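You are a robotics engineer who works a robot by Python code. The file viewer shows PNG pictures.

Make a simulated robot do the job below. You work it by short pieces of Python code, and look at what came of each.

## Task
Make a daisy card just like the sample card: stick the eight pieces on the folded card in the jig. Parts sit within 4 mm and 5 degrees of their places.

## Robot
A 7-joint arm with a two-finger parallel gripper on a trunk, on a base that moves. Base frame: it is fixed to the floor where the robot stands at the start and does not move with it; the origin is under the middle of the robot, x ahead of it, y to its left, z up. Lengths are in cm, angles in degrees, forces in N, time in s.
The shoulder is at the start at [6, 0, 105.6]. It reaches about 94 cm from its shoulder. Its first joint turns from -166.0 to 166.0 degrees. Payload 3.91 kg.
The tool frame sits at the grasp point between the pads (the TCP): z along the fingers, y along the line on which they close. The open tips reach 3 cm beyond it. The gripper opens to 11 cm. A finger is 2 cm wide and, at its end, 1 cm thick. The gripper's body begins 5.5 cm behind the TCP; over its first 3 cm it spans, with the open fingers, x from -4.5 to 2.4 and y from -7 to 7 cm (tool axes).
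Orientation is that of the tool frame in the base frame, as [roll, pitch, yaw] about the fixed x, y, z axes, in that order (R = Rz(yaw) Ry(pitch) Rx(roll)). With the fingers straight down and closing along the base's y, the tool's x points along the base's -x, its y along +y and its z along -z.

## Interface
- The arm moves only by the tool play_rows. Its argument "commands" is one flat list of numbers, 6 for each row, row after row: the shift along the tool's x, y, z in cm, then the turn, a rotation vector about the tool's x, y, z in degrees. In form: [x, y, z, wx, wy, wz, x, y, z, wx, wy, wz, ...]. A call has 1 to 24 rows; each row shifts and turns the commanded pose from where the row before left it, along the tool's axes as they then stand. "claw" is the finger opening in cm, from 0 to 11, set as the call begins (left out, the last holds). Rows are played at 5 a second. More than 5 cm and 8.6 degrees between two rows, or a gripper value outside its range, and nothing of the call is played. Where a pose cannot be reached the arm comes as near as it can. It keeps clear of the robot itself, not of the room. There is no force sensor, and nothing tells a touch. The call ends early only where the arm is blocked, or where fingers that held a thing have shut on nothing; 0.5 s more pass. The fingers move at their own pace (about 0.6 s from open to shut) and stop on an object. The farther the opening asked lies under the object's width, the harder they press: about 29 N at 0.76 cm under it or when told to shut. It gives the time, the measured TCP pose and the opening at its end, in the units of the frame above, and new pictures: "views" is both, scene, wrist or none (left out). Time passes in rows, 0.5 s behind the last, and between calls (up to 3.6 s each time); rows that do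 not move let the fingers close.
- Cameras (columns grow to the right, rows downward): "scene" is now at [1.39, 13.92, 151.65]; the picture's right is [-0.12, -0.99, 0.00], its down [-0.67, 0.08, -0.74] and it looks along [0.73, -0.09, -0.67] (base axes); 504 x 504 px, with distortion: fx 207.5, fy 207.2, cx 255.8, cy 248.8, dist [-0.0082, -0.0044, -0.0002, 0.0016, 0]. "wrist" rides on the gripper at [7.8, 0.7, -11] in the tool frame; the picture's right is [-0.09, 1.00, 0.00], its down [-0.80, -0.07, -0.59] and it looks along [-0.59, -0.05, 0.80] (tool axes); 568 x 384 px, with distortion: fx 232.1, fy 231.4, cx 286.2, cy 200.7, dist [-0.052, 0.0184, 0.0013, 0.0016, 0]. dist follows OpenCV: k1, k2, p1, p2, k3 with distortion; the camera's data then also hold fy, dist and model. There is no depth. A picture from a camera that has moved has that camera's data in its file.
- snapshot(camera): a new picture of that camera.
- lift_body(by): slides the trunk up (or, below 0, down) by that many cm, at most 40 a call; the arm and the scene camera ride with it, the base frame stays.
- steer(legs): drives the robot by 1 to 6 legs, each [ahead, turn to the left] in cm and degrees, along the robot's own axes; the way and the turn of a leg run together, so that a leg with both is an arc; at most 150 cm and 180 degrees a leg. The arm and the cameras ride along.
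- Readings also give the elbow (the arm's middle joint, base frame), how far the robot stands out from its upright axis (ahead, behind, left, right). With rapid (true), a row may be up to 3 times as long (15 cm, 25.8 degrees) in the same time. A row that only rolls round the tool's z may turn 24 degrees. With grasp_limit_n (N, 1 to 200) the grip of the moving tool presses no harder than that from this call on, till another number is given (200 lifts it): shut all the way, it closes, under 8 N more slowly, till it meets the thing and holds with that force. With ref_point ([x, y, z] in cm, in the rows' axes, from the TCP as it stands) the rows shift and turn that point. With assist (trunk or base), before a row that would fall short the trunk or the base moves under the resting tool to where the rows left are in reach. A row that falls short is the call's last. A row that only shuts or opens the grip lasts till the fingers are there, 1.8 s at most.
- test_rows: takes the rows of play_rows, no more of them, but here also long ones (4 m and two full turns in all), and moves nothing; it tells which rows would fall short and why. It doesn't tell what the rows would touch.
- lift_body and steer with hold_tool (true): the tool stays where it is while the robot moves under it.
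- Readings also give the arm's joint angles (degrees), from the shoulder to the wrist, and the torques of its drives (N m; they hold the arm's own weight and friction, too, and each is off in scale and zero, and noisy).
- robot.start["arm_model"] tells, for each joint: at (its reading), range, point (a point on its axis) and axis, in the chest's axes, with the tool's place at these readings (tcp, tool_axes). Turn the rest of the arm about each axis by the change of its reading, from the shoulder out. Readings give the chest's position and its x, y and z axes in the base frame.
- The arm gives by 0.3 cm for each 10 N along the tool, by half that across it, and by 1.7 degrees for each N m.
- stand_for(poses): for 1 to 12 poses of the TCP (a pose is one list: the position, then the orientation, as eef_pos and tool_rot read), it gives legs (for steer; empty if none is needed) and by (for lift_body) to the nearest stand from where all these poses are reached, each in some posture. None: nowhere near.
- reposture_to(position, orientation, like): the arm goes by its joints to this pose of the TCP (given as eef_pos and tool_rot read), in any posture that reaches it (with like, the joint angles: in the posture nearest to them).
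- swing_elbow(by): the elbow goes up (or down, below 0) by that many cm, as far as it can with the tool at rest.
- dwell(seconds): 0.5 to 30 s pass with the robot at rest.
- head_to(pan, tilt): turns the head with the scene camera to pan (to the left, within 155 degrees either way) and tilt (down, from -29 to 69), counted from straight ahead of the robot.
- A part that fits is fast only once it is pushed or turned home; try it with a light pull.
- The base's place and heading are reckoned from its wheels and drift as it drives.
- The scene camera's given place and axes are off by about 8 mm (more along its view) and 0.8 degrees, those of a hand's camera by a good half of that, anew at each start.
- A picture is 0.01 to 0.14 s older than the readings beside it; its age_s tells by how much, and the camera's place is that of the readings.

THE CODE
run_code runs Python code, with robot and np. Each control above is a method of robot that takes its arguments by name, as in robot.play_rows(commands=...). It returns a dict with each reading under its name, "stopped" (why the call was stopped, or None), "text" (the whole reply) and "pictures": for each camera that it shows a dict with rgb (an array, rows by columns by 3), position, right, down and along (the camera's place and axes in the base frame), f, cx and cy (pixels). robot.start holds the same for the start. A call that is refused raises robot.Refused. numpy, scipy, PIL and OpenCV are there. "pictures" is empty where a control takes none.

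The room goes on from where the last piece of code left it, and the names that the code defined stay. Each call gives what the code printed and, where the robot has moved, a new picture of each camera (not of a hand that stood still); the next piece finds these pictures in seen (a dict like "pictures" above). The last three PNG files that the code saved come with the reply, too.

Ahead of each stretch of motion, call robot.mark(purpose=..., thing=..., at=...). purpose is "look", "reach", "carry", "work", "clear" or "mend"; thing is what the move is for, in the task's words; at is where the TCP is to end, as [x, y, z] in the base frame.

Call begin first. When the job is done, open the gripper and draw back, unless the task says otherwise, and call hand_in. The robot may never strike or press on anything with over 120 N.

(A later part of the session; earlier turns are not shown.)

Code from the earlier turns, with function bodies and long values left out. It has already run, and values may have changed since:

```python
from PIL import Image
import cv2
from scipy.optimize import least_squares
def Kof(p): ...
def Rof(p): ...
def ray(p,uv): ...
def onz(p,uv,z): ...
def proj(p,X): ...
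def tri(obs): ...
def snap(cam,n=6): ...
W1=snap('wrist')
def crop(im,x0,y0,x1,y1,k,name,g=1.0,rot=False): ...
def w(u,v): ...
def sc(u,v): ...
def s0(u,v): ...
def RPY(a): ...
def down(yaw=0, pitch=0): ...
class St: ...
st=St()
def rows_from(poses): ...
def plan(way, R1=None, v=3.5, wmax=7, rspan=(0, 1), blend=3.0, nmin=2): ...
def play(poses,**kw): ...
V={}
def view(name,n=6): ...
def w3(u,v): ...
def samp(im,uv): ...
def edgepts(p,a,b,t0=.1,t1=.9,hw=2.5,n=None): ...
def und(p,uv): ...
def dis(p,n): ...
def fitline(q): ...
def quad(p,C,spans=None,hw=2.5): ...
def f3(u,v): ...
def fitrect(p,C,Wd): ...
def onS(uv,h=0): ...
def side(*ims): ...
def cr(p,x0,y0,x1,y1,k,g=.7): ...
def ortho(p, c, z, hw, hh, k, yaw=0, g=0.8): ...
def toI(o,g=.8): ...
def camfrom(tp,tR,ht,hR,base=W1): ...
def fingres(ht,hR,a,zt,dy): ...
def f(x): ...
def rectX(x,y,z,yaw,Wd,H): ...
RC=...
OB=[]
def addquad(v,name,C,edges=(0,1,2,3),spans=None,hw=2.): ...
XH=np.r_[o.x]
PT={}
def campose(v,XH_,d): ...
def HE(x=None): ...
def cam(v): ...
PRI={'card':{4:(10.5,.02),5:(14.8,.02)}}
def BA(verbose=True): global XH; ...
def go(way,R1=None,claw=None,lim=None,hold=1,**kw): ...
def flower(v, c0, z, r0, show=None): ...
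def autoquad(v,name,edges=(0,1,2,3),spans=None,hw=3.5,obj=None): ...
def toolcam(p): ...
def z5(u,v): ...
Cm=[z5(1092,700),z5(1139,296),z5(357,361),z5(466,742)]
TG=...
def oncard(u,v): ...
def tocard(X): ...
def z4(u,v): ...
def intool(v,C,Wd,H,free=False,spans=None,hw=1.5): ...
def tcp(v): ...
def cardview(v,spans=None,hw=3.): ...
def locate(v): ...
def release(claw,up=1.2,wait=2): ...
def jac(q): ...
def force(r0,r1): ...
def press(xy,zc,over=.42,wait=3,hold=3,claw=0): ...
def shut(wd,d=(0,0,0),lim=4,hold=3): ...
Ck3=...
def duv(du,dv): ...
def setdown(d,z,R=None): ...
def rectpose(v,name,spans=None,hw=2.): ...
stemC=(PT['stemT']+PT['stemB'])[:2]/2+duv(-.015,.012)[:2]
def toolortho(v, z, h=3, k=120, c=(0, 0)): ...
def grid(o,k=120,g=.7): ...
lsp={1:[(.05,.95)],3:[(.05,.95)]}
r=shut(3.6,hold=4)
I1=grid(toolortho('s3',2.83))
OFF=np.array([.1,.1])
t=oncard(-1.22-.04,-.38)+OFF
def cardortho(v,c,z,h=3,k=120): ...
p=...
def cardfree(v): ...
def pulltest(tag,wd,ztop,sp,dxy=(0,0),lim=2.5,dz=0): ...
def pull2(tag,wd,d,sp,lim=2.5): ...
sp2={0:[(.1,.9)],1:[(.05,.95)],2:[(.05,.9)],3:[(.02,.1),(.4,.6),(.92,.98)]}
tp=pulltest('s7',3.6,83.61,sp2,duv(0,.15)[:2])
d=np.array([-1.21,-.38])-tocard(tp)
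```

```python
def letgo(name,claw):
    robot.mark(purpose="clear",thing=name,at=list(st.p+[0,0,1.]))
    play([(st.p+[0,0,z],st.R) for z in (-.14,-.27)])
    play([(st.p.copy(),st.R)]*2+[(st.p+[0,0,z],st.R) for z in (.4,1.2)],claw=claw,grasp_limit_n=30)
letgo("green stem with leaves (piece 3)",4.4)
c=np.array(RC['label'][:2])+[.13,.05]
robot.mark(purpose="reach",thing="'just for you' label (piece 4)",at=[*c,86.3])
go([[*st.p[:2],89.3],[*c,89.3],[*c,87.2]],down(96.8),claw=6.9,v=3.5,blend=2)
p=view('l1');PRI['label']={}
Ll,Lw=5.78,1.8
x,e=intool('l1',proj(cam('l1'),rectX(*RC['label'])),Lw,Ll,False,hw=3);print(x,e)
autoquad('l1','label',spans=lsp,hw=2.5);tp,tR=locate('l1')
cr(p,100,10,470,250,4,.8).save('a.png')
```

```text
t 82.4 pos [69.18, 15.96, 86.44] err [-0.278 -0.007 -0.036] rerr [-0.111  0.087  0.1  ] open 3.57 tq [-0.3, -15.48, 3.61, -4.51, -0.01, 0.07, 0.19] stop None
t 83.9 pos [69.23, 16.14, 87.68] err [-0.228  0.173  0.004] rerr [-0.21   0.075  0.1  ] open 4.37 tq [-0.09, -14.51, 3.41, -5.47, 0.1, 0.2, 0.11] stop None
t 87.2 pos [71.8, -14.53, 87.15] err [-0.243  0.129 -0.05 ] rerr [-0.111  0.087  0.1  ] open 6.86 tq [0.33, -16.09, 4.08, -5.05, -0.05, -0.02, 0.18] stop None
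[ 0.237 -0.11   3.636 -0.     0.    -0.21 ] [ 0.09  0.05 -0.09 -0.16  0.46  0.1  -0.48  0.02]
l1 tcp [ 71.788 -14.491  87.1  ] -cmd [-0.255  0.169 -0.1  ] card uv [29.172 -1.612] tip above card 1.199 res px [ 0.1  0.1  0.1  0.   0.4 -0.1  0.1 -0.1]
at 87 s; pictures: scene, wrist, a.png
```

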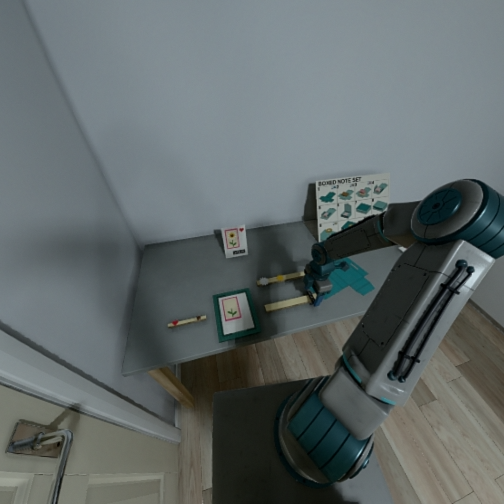

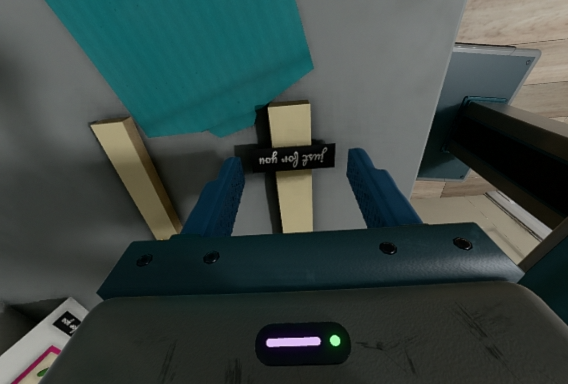

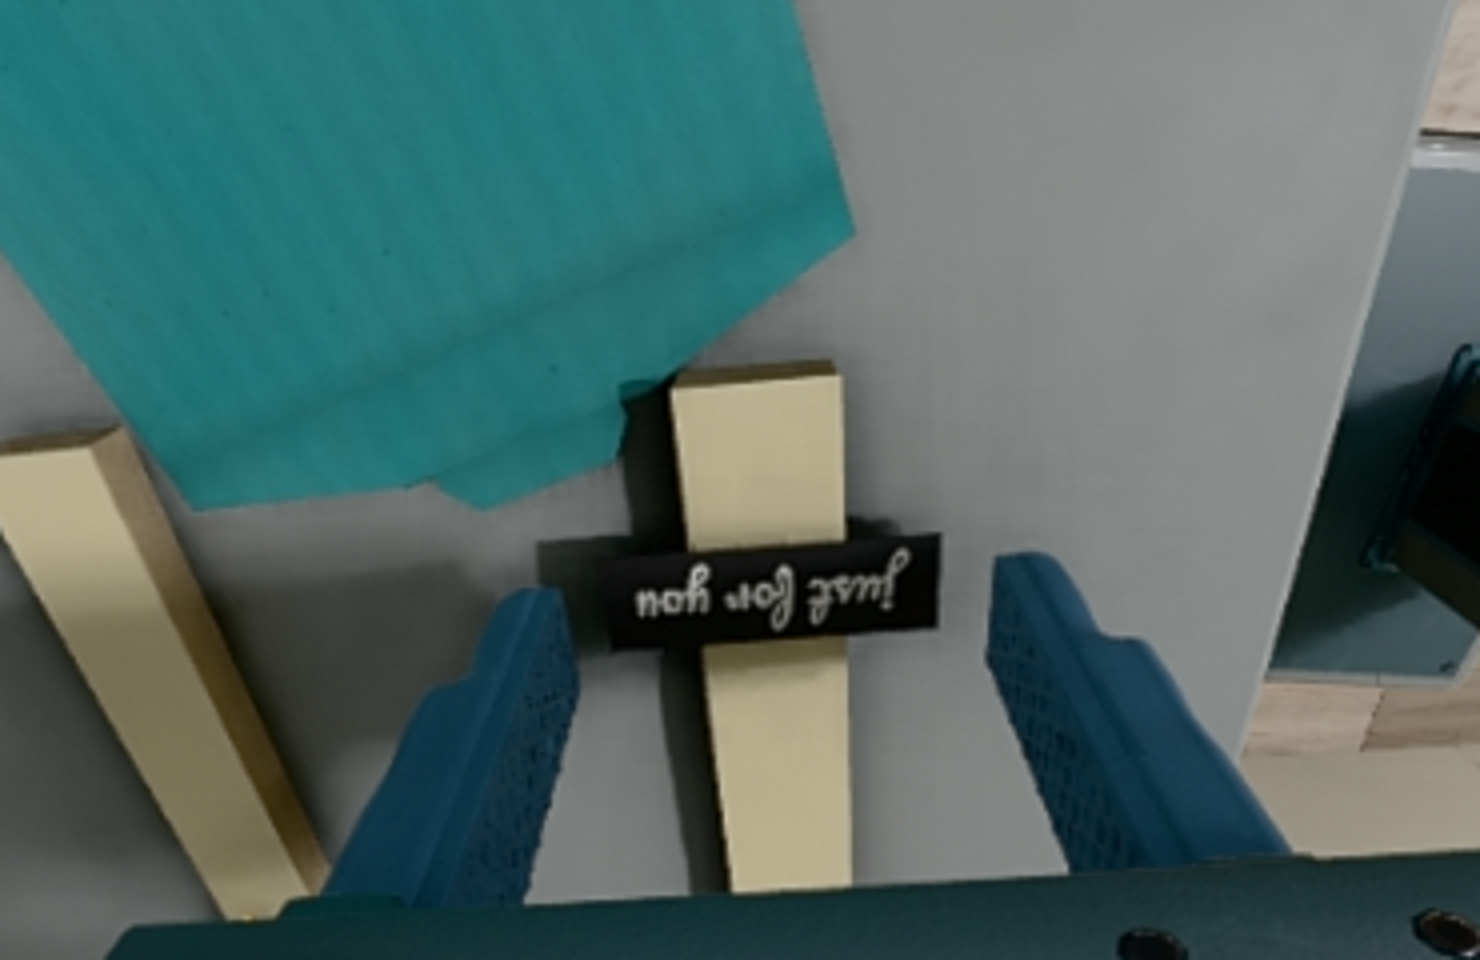

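```python
go([st.p+st.R.apply([.17,-.09,.83])],v=.6)
p=view('l2');autoquad('l2','label',spans=lsp,hw=2.5);tp,tR=locate('l2')
x=tR.inv().apply(np.r_[RC['label'][:2],83.435]-tp);print(x)
assert abs(x[:2]).max()<.25 and abs(x[2]-2.83)<.17
r=shut(5.8,[0,x[1]*.8,(x[2]-2.83)*.9],hold=4)
p=view('l3');I1=grid(toolortho('l3',2.83,3.5,100),100,.6)
assert 5.5<r['opening']<5.9
t=oncard(*TG['label'])+[.1,.1]
robot.mark(purpose="carry",thing="'just for you' label (piece 4)",at=[*t,86.0])
go([[*st.p[:2],89.5],[*t,89.5],[*t,86.6]],down(6.8),v=3.5,blend=2,rspan=(.04,.95),wmax=8.4)
p=view('l4');print(st.r['text'])
side(I1,grid(toolortho('l4',2.83,3.5,100),100,.6)).save('b.png');cr(p,100,10,470,250,4,.7).save('a.png')
```

```text
t 87.9 pos [72.05, -14.8, 86.31] err [-0.103  0.018 -0.06 ] rerr [-0.111  0.087  0.1  ] open 6.86 tq [0.11, -15.89, 3.8, -5.68, -0.05, 0.01, 0.05] stop None
l2 tcp [ 71.99  -14.769  86.452] -cmd [-0.163  0.049  0.082] card uv [29.472 -1.444] tip above card 0.552 res px [-0.1  0.  -0.2  0.1 -0.2  0.2 -0.  -0.1]
[-0.074  0.064  3.017]
Traceback (most recent call last):
  File "code43", line 5, in <module>
    assert abs(x[:2]).max()<.25 and abs(x[2]-2.83)<.17
           ^^^^^^^^^^^^^^^^^^^^^^^^^^^^^^^^^^^^^^^^^^^
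AssertionError
at 88 s; pictures: scene, wrist
```

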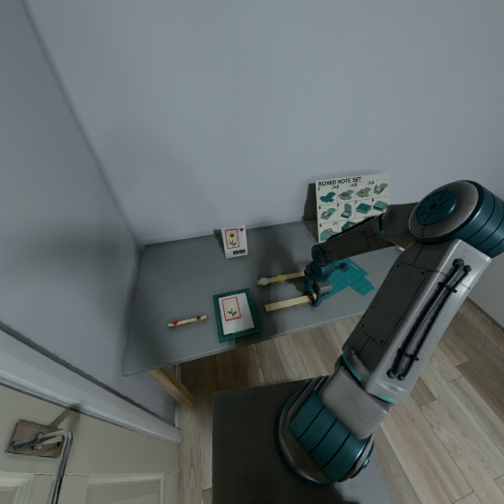

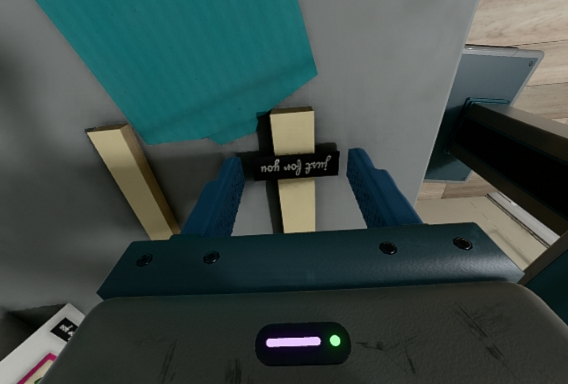

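```python
RC['railA']=np.r_[RC['mag'][:2]+duv(7.4,0)[:2],83.2,6.8,21.9,2.6];RC['railB']=np.r_[PT['white'][:2]+duv(7.9,0)[:2],83.2,6.8,21.9,2.2]
def overlay(v,names,k=2):
    I=np.array(cr(V[v],0,0,568,250,k,.8));c=cam(v)
    for n in names:
        X=rectX(*RC[n])
        for i in range(4):
            for t in np.linspace(0,1,11):
                u=proj(c,X[i]+t*(X[(i+1)%4]-X[i]))[0];
                if abs(u).max()<2000:cv2.circle(I,tuple(((u+.5)*k).astype(int).tolist()),1,(255,0,0),-1)
    return I
Image.fromarray(np.vstack([overlay(v,['railA','railB']) for v in('m1','s1','l2')])).save('a.png')
```

```text
at 88 s; pictures: a.png
```

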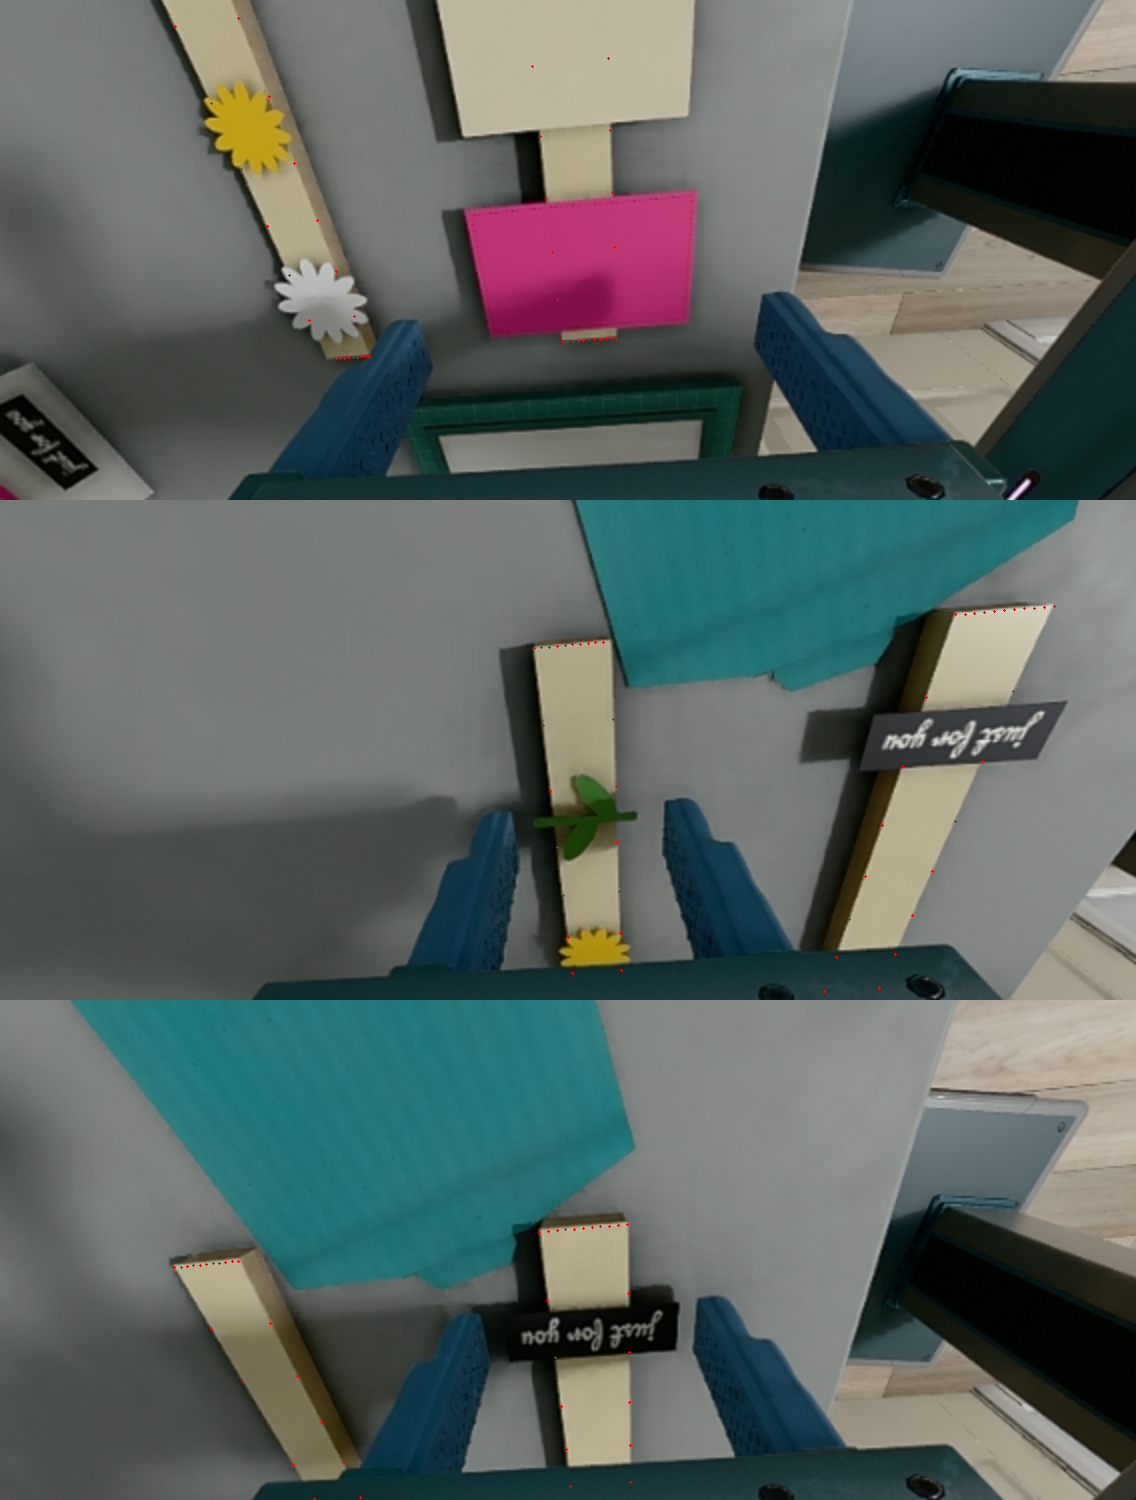

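```python
def rail(v,name,sp,ends=(),hw=2.5):
    S={0:[(a/21.9,b/21.9) for a,b in sp],2:[(1-b/21.9,1-a/21.9) for a,b in sp]}
    for e in ends:S[e]=[(.15,.85)]
    autoquad(v,name,tuple(S),S,hw=hw)
OBall=list(OB)
OB[:]=[o for o in OB if o[1]!='card' or o[0] in('w1','w2','m1','m4')]
OB[:]=[o for o in OB if not(o[0] in('l1','l2') and o[1]=='label' and o[2]==2)]
rail('m1','railA',[(6.8,8.5)],(3,),1.8);rail('m1','railB',[(5.5,8),(12,14.5)],(3,),2)
rail('w2','railA',[(6.8,8.7),(14.6,17.2)],(3,),1.5)
rail('k1','railA',[(5.5,8.4),(14.5,17.2)]);rail('k1','railB',[(12.2,14.3),(18.5,20.5)])
for v in('s1','s2'):
    rail(v,'railA',[(11,17),(19.8,21.5)],(1,));rail(v,'railB',[(12.2,14.2),(18.7,21.5)],(1,),1.8)
for v in('l1','l2'):
    rail(v,'railA',[(13,17),(19.9,21.5)],(1,));rail(v,'railB',[(14,21.5)],(1,))
BA(False)
for v in ('l1','l2'):
    tp,tR=tcp(v);print(v,tp,tR.inv().apply(RC['label'][:3]-tp))
```

```text
HE [-0.282 -0.537  0.231 -0.593  0.058 -0.331  0.971  2.997  0.098] [0.047 0.026 0.082 0.077 0.089 0.064 0.009 0.04  0.03 ] rms 0.48179463761394414
w1 [-0.018  0.055 -0.131  0.027  0.095  0.005] tcp [ 64.043 -10.154 109.323] -cmd [-0.077  0.026 -0.127]
w2 [-0.016  0.045 -0.087 -0.036 -0.015  0.054] tcp [ 73.997   5.018 101.933] -cmd [-0.003  0.018 -0.067]
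card [69.887 14.661 82.941  6.741 10.494 14.802] [0.042 0.045 0.094 0.125 0.015 0.017]
cream [71.049 -7.793 83.456  6.863  5.033  8.164] [0.028 0.039 0.087 0.115 0.014 0.021]
label [ 71.934 -14.747  83.378   6.852   1.827   5.86 ] [0.031 0.042 0.088 0.147 0.008 0.016]
mag [70.106  0.128 83.405  6.606  5.801  9.192] [0.028 0.039 0.089 0.126 0.01  0.013]
railA [71.051 -7.316 83.104  6.81  22.039  2.655] [0.027 0.04  0.088 0.106 0.037 0.009]
railB [83.219 -5.937 83.162  6.122 21.938  2.249] [0.041 0.049 0.094 0.147 0.053 0.011]
stemB [ 81.896 -11.501  83.434] [0.049 0.047 0.102]
stemT [ 85.323 -11.14   83.67 ] [0.061 0.05  0.104]
white [81.894  2.034 83.248] [0.067 0.051 0.122]
yel [82.612 -4.908 83.502] [0.079 0.045 0.122]
  big ('m1', 'mag', 2) [-0.913 -0.61 ]
  big ('m1', 'cream', 2) [-1.838 -1.453]
  big ('k1', 'cream', 2) [1.355 1.241]
  big ('m1', 'railB', 0) [-0.698 -2.831]
  big ('m1', 'railB', 2) [2.892 2.741]
  big ('k1', 'railA', 0) [-1.119  0.806]
  big ('k1', 'railA', 2) [-0.833  0.383]
  big ('k1', 'railB', 0) [-0.661 -0.768]
  big ('k1', 'railB', 2) [-0.525 -0.958]
  big ('s1', 'railA', 2) [-1.667  0.294]
  big ('s2', 'railB', 0) [0.892 0.294]
  big ('l1', 'railA', 2) [0.91  0.077]
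  big ('l2', 'railA', 0) [-0.274 -0.903]
  big ('w2', 'white', array([266.025, 152.034])) [ 0.038 -0.935]
  big ('w2', 'yel', array([217.067, 155.857])) [-0.294 -0.706]
  big ('m1', 'yel', array([124.029,  64.827])) [-2.937  0.358]
  big ('w2', 'stemT', array([177.6, 169.8])) [-0.121  0.974]
  big ('w2', 'stemB', array([169.2, 148.4])) [-0.072  0.899]
l1 [ 71.846 -14.636  87.265] [ 0.114 -0.078  3.886]
l2 [ 72.017 -14.876  86.536] [-0.144  0.065  3.158]
at 88 s; pictures: none, as the robot has not moved
```

```python
OB[:]=[o for o in OB if not o[1].startswith('rail')]
BA(False)
c=cam('m1');print(tocard(onz(c,[w3(490,537),w3(555,533),w3(243,0),w3(347,0)],83.2)),tocard(PT['white']),tocard(PT['yel']),tocard(stemC))
c=cam('s1');print(tocard(onz(c,[z4(667,253),z4(822,238)],83.2)))
side(*[toI(ortho(cam(v),PT['yel'],83.2,11,2.5,40,6.8)).rotate(90,expand=True) for v in('w2','m1','m2','k1','k2','s1','l2')]).save('a.png')
```

```text
HE [-0.359 -0.575  0.353 -0.548  0.183 -0.374  0.962  2.996  0.046] [0.041 0.024 0.073 0.074 0.081 0.061 0.008 0.04  0.026] rms 0.08494410686317276
w1 [-0.008  0.027 -0.052  0.005  0.026 -0.007] tcp [ 64.053 -10.183 109.402] -cmd [-0.067 -0.003 -0.048]
w2 [-0.03   0.017 -0.008 -0.007 -0.019 -0.031] tcp [ 73.983   4.99  102.012] -cmd [-0.017 -0.01   0.012]
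card [69.951 14.68  82.881  6.863 10.499 14.811] [0.037 0.041 0.085 0.119 0.015 0.017]
cream [71.142 -7.796 83.363  6.896  5.025  8.216] [0.025 0.034 0.076 0.105 0.013 0.016]
label [ 71.975 -14.724  83.351   6.904   1.802   5.791] [0.029 0.036 0.077 0.14  0.008 0.015]
mag [70.184  0.13  83.384  6.803  5.807  9.207] [0.026 0.034 0.079 0.115 0.01  0.012]
stemB [ 81.896 -11.502  83.28 ] [0.045 0.041 0.092]
stemT [ 85.32  -11.142  83.485] [0.055 0.044 0.093]
white [81.978  2.052 83.404] [0.055 0.047 0.112]
yel [82.793 -4.877 83.422] [0.055 0.039 0.101]
[[11.03  11.527]
 [10.989  9.29 ]
 [24.713 11.526]
 [24.537  9.292]] [13.975 10.432] [20.951 10.413] [27.433 10.39 ]
[[32.932 11.588]
 [32.941  9.393]]
at 88 s; pictures: a.png
```

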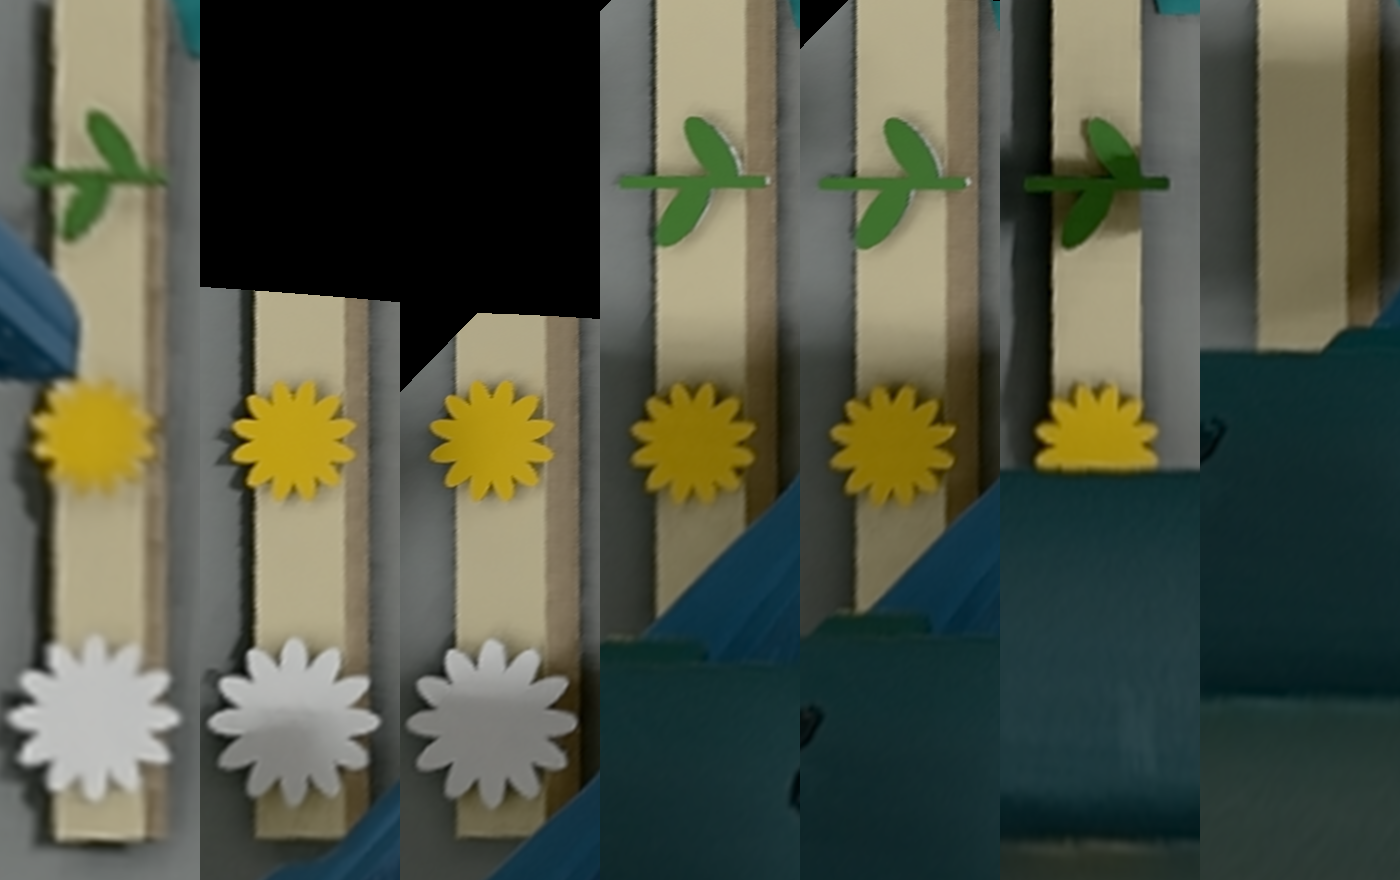

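```python
def autoquad3(v,name,S,hw=2.5):
    p=V[v];c=cam(v);X=rectX(*RC[name]);OB[:]=[o for o in OB if not(o[0]==v and o[1]==name)]
    for i,sps in S.items():
        for a,b in sps:
            A=proj(c,[X[i]+t*(X[(i+1)%4]-X[i]) for t in (a,b)]);q=edgepts(p,A[0],A[1],0,1,hw=hw);q=q[(q[:,0]>2)&(q[:,0]<565)&(q[:,1]>2)]
            if len(q)<5: continue
            n=und(p,q);L=fitline(n);e=n[[len(n)//6,-1-len(n)//6]];e=e-np.outer(e@L[:2]+L[2],L[:2]);OB.append((v,name,i,dis(p,e)))
def rail(v,name,sp,ends=(),hw=2.5):
    S={0:[(a/21.9,b/21.9) for a,b in sp],2:[(1-b/21.9,1-a/21.9) for a,b in sp]}
    for e in ends:S[e]=[(.15,.85)]
    autoquad3(v,name,S,hw)
RC['railA']=np.r_[RC['mag'][:2]+duv(7.4,0)[:2],83.17,6.8,21.95,2.62];RC['railB']=np.r_[oncard(21.97,10.41),83.17,6.8,21.93,2.23]
rail('m1','railA',[(6.8,8.5)],(3,),1.8);rail('m1','railB',[(5.5,8),(12,13.3)],(3,),2)
rail('w2','railA',[(7,8.7),(14.6,17.2)],(3,),1.5)
rail('k1','railA',[(5.5,8.4),(14.5,17.2)]);rail('k1','railB',[(12.2,14.3),(18.5,20.5)])
for v in('s1','s2'):
    rail(v,'railA',[(11.5,17),(19.8,21.5)],(1,));rail(v,'railB',[(12.2,14.2),(18.7,21.5)],(1,),2)
for v in('l1','l2'):
    rail(v,'railA',[(13.5,17),(19.9,21.5)],(1,));rail(v,'railB',[(14.5,21.5)],(1,))
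BA(False)
for v in ('l1','l2'):
    tp,tR=tcp(v);print(v,tp,tR.inv().apply(RC['label'][:3]-tp))
for v in ('m6','m8','k5','k7','k12','s5','s7b'):
    OB+= [o for o in OBall if o[0]==v];locate(v)
OB[:]=[o for o in OB if o[1]!='card' or o[0] in('w1','w2','m1','m4')]
print(intool('m3',Cm,5.8,9.2,True),intool('k3',Ck3,5,8.2,True))
```

```text
HE [-0.363 -0.581  0.353 -0.534  0.203 -0.372  0.962  2.996  0.045] [0.037 0.023 0.072 0.059 0.079 0.06  0.008 0.04  0.025] rms 0.10058471254441999
w1 [-0.008  0.023 -0.064 -0.003  0.028 -0.008] tcp [ 64.052 -10.187 109.39 ] -cmd [-0.068 -0.007 -0.06 ]
w2 [-0.033  0.015 -0.019 -0.015 -0.014 -0.041] tcp [ 73.98    4.988 102.002] -cmd [-0.02  -0.012  0.002]
card [69.941 14.68  82.869  6.863 10.5   14.811] [0.037 0.04  0.082 0.118 0.015 0.017]
cream [71.133 -7.796 83.358  6.89   5.022  8.214] [0.024 0.033 0.075 0.104 0.013 0.015]
label [ 71.965 -14.72   83.35    6.911   1.804   5.796] [0.028 0.036 0.076 0.141 0.007 0.013]
mag [70.175  0.129 83.373  6.8    5.807  9.206] [0.025 0.034 0.077 0.115 0.01  0.012]
railA [71.068 -7.279 83.068  6.845 21.962  2.631] [0.024 0.034 0.076 0.092 0.033 0.007]
railB [82.988 -5.822 83.037  6.819 21.982  2.238] [0.029 0.04  0.08  0.098 0.043 0.008]
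stemB [ 81.886 -11.5    83.267] [0.044 0.041 0.09 ]
stemT [ 85.309 -11.141  83.469] [0.053 0.043 0.091]
white [81.968  2.051 83.387] [0.054 0.047 0.11 ]
yel [82.78  -4.877 83.411] [0.053 0.038 0.099]
l1 [ 71.862 -14.571  87.142] [ 0.153 -0.093  3.793]
l2 [ 72.035 -14.8    86.41 ] [-0.094  0.056  3.06 ]
Traceback (most recent call last):
  File "code47", line 25, in <module>
    OB+= [o for o in OBall if o[0]==v];locate(v)
                                       ~~~~~~^^^
  File "code22", line 15, in locate
    o=least_squares(f,np.zeros(6),loss='soft_l1',f_scale=2);DP[v]=o.x;tp,tR=tcp(v)
  File "code22", line 14, in f
    return np.r_[np.concatenate(e)/.25,d/[.08,.08,.08,.07,.07,.07]]
                 ~~~~~~~~~~~~~~^^^
ValueError: need at least one array to concatenate
at 88 s; pictures: none, as the robot has not moved
```

```python
print(intool('k3',Ck3,5,8.2,True))
r=shut(5.8,[0,.04,.23],hold=4)
p=view('l3');rail('l3','railA',[(13.5,17),(19.9,21.5)],(1,),3.5);rail('l3','railB',[(15,21.5)],(1,),3.5);tp,tR=locate('l3')
xl=tR.inv().apply(RC['label'][:3]-tp);print(xl)
I1=grid(toolortho('l3',xl[2],3.5,100),100,.6);I1.save('b.png')
assert 5.5<r['opening']<5.9 and xl[2]<2.95
t=oncard(*TG['label'])+[.1,.1]
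robot.mark(purpose="carry",thing="'just for you' label (piece 4)",at=[*t,86.0])
go([[*st.p[:2],89.5],[*t,89.5],[*t,86.6]],down(6.8),v=3.5,blend=2,rspan=(.04,.95),wmax=8.4)
p=view('l4');print(st.r['text'])
side(I1,grid(toolortho('l4',xl[2],3.5,100),100,.6)).save('b.png');cr(p,100,0,470,250,4,.7).save('a.png')
```

```text
(array([-0.058, -0.001,  2.87 , -0.249,  0.102, -0.177]), array([ 0.13,  0.  , -0.04, -0.05,  0.13,  0.14, -0.25, -0.12]))
t 89.0 pos [72.14, -14.68, 86.04] err [ 0.027  0.142 -0.1  ] rerr [-0.111  0.087 -0.   ] open 5.74 tq [0.22, -15.95, 4.29, -5.54, 0.06, 0.14, 0.11] stop None
l3 tcp [ 72.003 -14.861  86.11 ] -cmd [-0.11  -0.039 -0.03 ] card uv [29.576 -1.482] tip above card 0.242 res px [-0.  -0.1  0.  -0.1  0.   0.  -0.1 -0.   0.   0.1 -0.1  0.1  0.   0.  -0.1 -0.1]
[-0.152  0.015  2.76 ]
t 92.8 pos [64.87, 12.9, 86.44] err [-0.151 -0.067 -0.16 ] rerr [ 0.012 -0.099  0.1  ] open 5.74 tq [0.12, -14.26, 1.75, -4.55, -0.02, 0.04, 0.07] stop None
clock: 92.8
eef_pos: [64.87, 12.9, 86.44]
tool_rot: [-180.0, 0.1, -173.1]
opening: 5.74
joint angles: [-3.8, 25.5, 21.3, 136.5, -25.6, 21.4, 39.8]
joint torques: [0.12, -14.26, 1.75, -4.55, -0.02, 0.04, 0.07]
elbow: [52.76, 2.36, 138.42]
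joints allow a turn about the tool's z of: [220.0, -250.0]
trunk travel left (down, up): [-50.1, 10.9]
robot x, y, heading: [27.07, -0.0, -0.5]
stands out: [43.4, 25.0, 25.8, 25.8]
chest position: [27.22, 0.16, 105.7]
chest axes: [[1.0, -0.0088, -0.0001], [0.0088, 1.0, -0.0001], [0.0001, 0.0001, 1.0]]
head pan, tilt: [-6.9, 42.4]
at 93 s; pictures: scene, wrist, b.png, a.png
```

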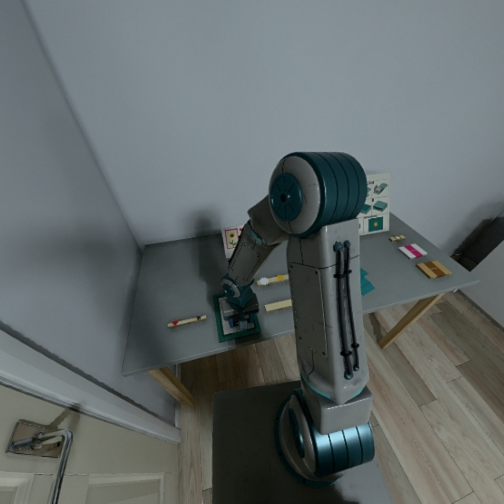

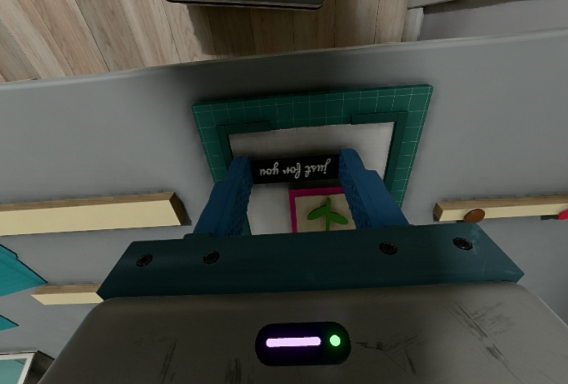

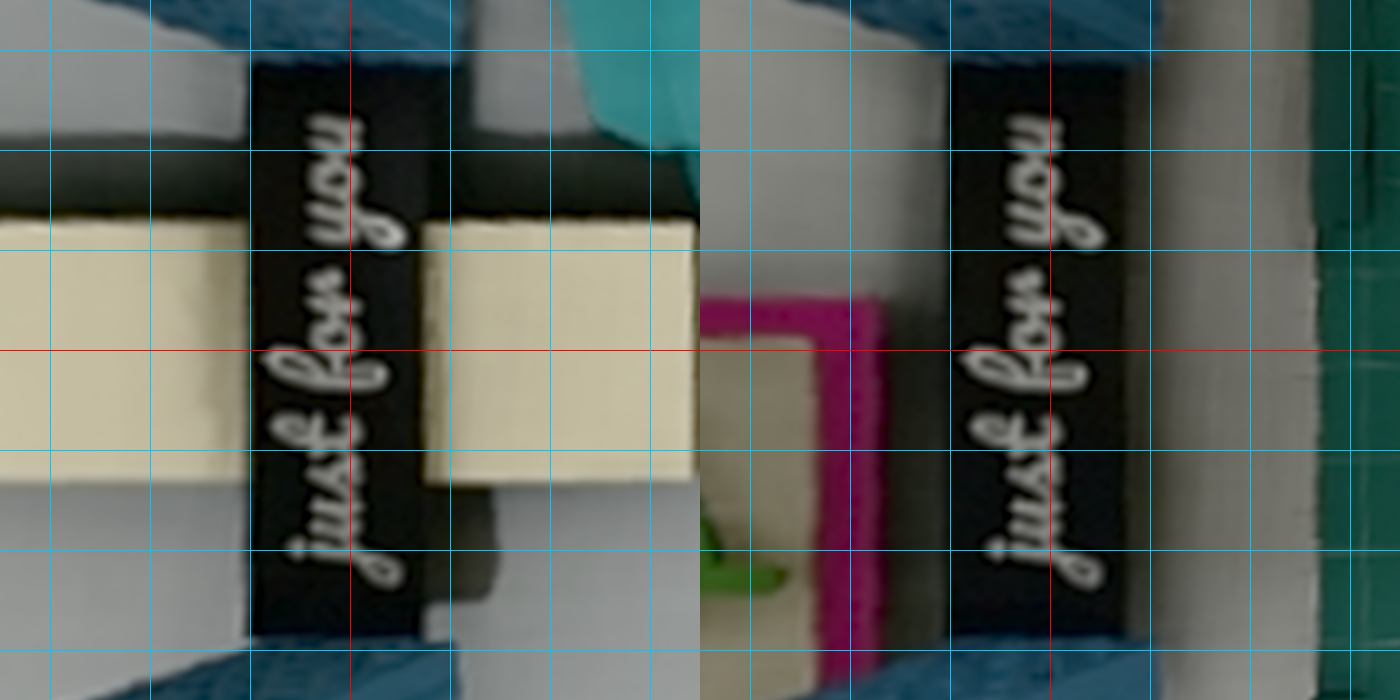

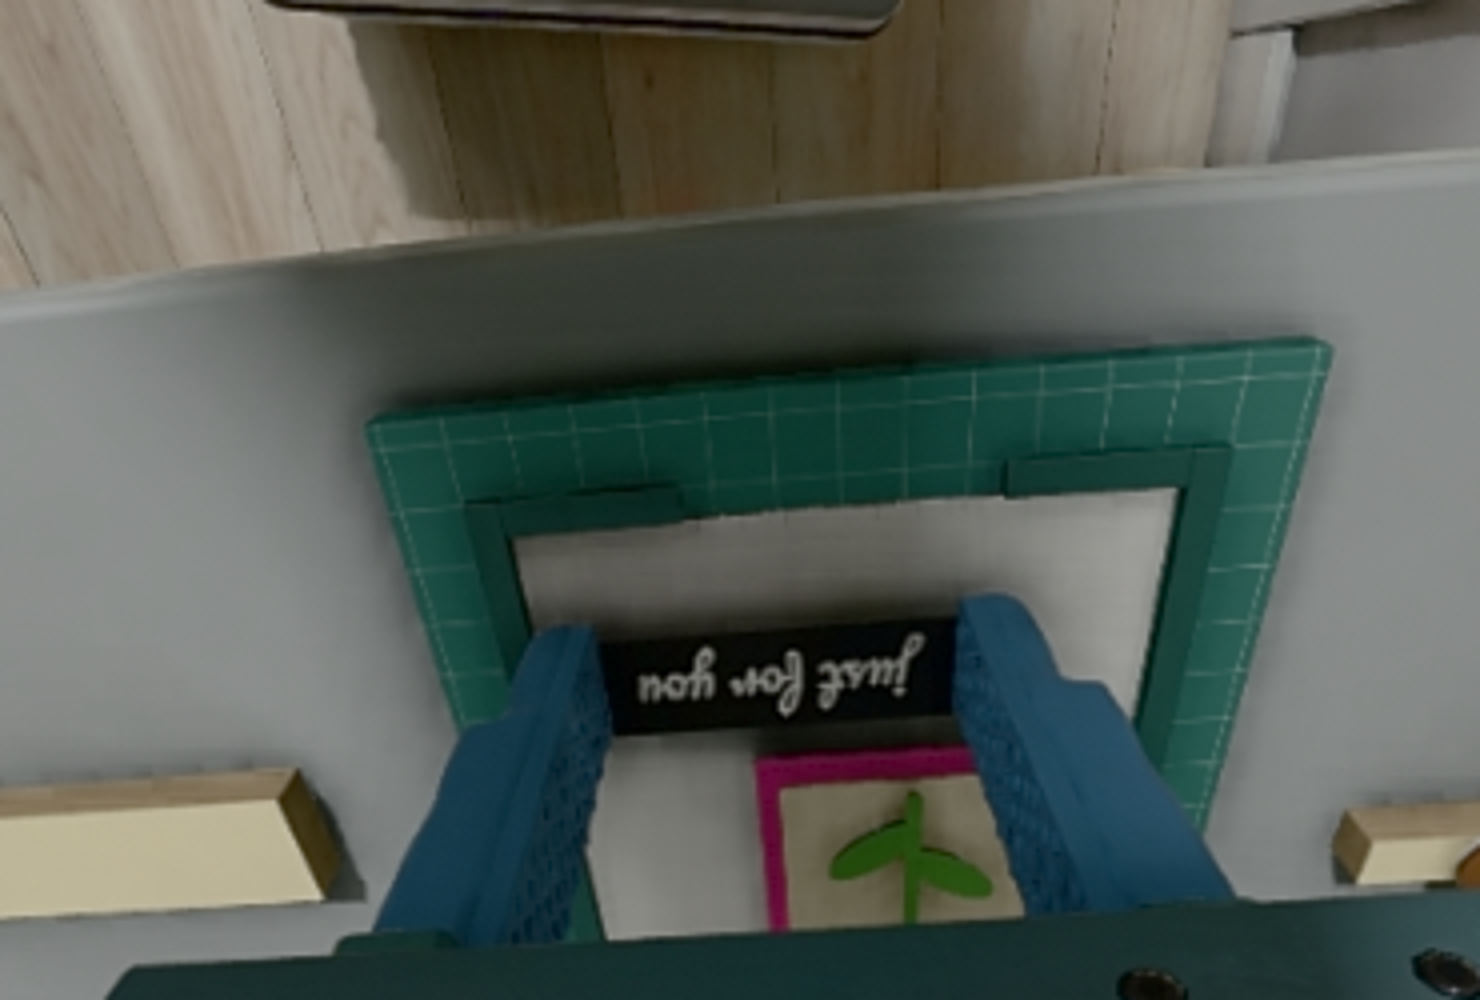

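```python
RC['magP']=[*oncard(-1.2,1.765),RC['card'][2]+.26,RC['card'][3],5.8,9.2]
spL={0:[(.3,.7)],1:[(.01,.07),(.45,.54)],3:[(.8,.98)]}
def cardview(v,spans,hw=3.): autoquad3(v,'card',spans,hw)
cardview('l4',spL,3.5);tp,tR=locate('l4');cardfree('l4')
print(tocard(tp+tR.apply([-.13,0,2.76])))
grid(ortho(cam('l4'),oncard(0,-3),RC['card'][2],7,6,70,RC['card'][3]),70).save('a.png')
```

```text
l4 tcp [65.044 12.94  86.547] -cmd [ 0.022 -0.027 -0.053] card uv [ 1.142 -5.07 ] tip above card 0.679 res px [ 0.1 -0.1 -0.1 -0.  -0.   0.1 -0.  -0. ]
l4 free: tip above card 0.65 uv [ 1.219 -5.063] tilt/yaw [0.801 0.085 0.052] res [ 0. -0. -0.  0. -0.  0. -0.  0.] read z 86.46
[ 1.14  -4.932]
at 93 s; pictures: a.png
```

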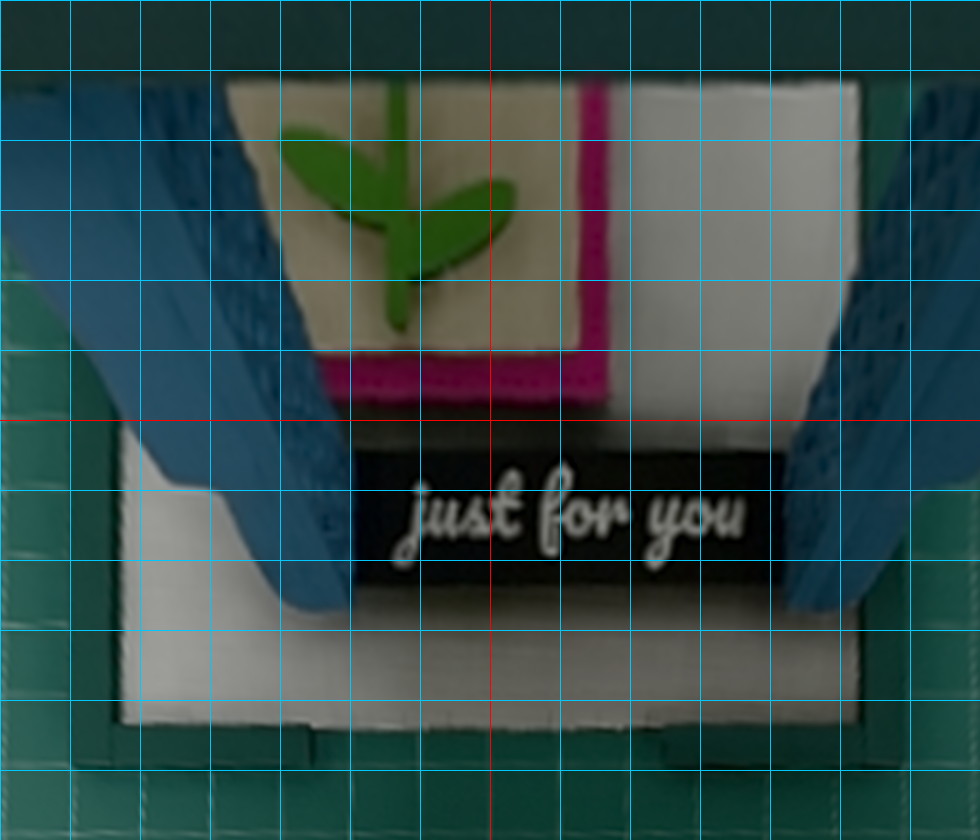

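```python
setdown(duv(.04,-.26),st.p[2]-.58)
p=view('l5');cardview('l5',spL);tp,tR=locate('l5');u=tocard(tp+tR.apply([-.13,0,2.76]));print(u)
h=tp[2]-3-RC['card'][2]
if np.linalg.norm(u-TG['label'])<.15 and h<.17:
    robot.mark(purpose="clear",thing="'just for you' label (piece 4)",at=list(st.p+[0,0,1]))
    release(6.2,up=1.0)
    p=view('l6');cardview('l6',spL);tp,tR=locate('l6')
    grid(cardortho('l6',TG['label'],RC['card'][2]+.26,4,100),100).save('b.png')
```

```text
t 94.0 pos [64.62, 12.94, 85.95] err [-0.148  0.044 -0.07 ] rerr [ 0.024 -0.199  0.2  ] open 5.74 tq [0.74, -14.56, 1.76, -4.17, 0.15, 0.18, 0.08] stop None
l5 tcp [64.722 12.878 85.983] -cmd [-0.047 -0.018 -0.037] card uv [ 1.165 -5.397] tip above card 0.114 res px [ 0.   0.   0.  -0.1 -0.1  0.   0.  -0. ]
[ 1.168 -5.259]
t 95.6 pos [64.64, 12.89, 86.87] err [-0.128 -0.006 -0.15 ] rerr [-0.075 -0.211  0.2  ] open 6.18 tq [0.26, -13.27, 1.45, -4.53, 0.03, 0.05, 0.13] stop None
l6 tcp [64.726 12.733 87.003] -cmd [-0.043 -0.163 -0.017] card uv [ 1.309 -5.41 ] tip above card 1.135 res px [ 0.1  0.  -0.2 -0.   0.   0.1 -0.  -0. ]
at 96 s; pictures: scene, wrist, b.png
```

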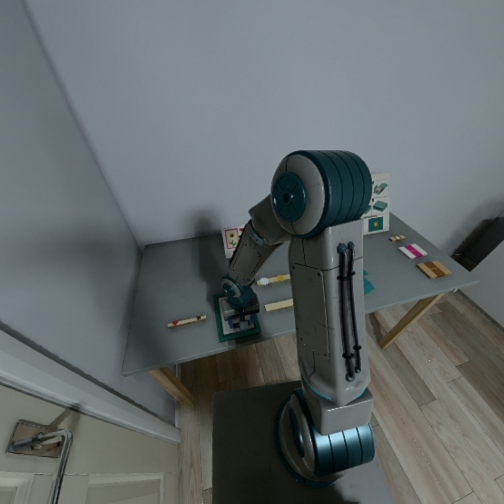

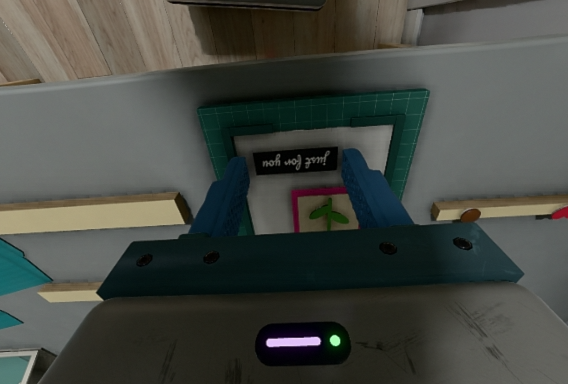

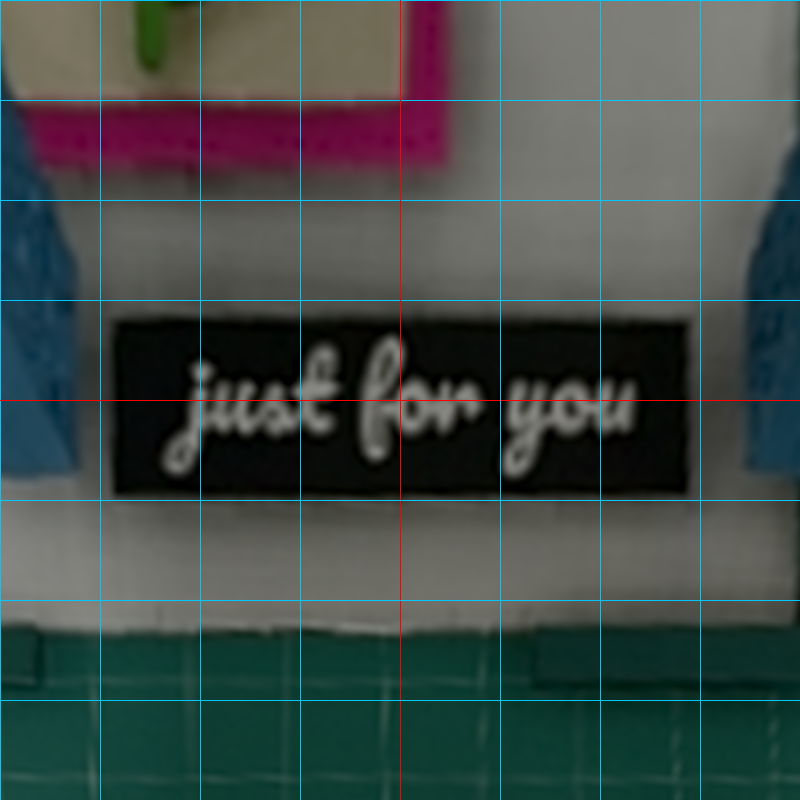

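```python
robot.mark(purpose="work",thing="press the label home and check it with a light pull",at=[*st.p[:2],86.17])
press(st.p[:2]+duv(-.05,.12)[:2],86.17,over=1.3,wait=2,hold=13)
tp=pulltest('l7',5.55,83.13,spL)
d=np.array([1.2,-5.26])-tocard(tp)
pull2('l7',5.8,duv(d[0]*.8,0)+[0,0,np.clip(86.0-tp[2],-.12,.05)],spL)
```

```text
t 99.9 pos [64.63, 13.02, 86.01] err [-0.251  0.06   1.14 ] rerr [-0.162 -0.322  0.299] open 0.03 tq [0.52, -3.05, -0.4, -1.18, -0.11, -0.68, 0.12] stop None
force [  3.102   0.407 -33.735]
t 101.0 pos [64.7, 12.99, 86.65] err [-0.181  0.03  -0.02 ] rerr [-0.075 -0.211  0.2  ] open 0.03 tq [-0.23, -14.39, 1.7, -4.32, 0.12, 0.14, 0.18] stop None
t 102.7 pos [64.74, 12.93, 86.11] err [-0.141 -0.03   0.08 ] rerr [-0.175 -0.223  0.2  ] open 6.35 tq [0.14, -12.74, 1.25, -4.56, -0.02, 0.13, 0.15] stop None
l7a tcp [64.784 12.869 86.123] -cmd [-0.097 -0.091  0.093] card uv [ 1.181 -5.336] tip above card 0.255 res px [ 0.  -0.1 -0.1 -0.1  0.   0.1  0.  -0.1]
t 104.1 pos [64.71, 12.96, 85.99] err [-0.173  0.015  0.08 ] rerr [0.099 0.012 0.2  ] open 5.78 tq [0.68, -12.85, 1.83, -3.96, 0.19, 0.11, 0.05] stop None
l7b tcp [64.801 12.834 85.961] -cmd [-0.082 -0.111  0.051] card uv [ 1.218 -5.323] tip above card 0.092 res px [ 0.1 -0.  -0.1 -0.2  0.1  0.3  0.   0.1]
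l7b free: tip above card 0.063 uv [ 1.285 -5.306] tilt/yaw [0.709 0.268 0.189] res [ 0.  -0.   0.1 -0.1 -0.1  0.1 -0.   0. ] read z 85.98
t 105.0 pos [64.89, 12.96, 85.86] err [ 0.007  0.015 -0.31 ] rerr [0.187 0.123 0.2  ] open 5.78 tq [0.48, -13.92, 1.55, -4.65, 0.05, 0.07, 0.12] stop None
l7c free: tip above card 0.15 uv [ 1.29  -5.306] tilt/yaw [0.749 0.107 0.128] res [ 0.  -0.   0.  -0.1 -0.   0.  -0.   0. ] read z 85.98
at 105 s; pictures: scene, wrist, a.png, b.png
```

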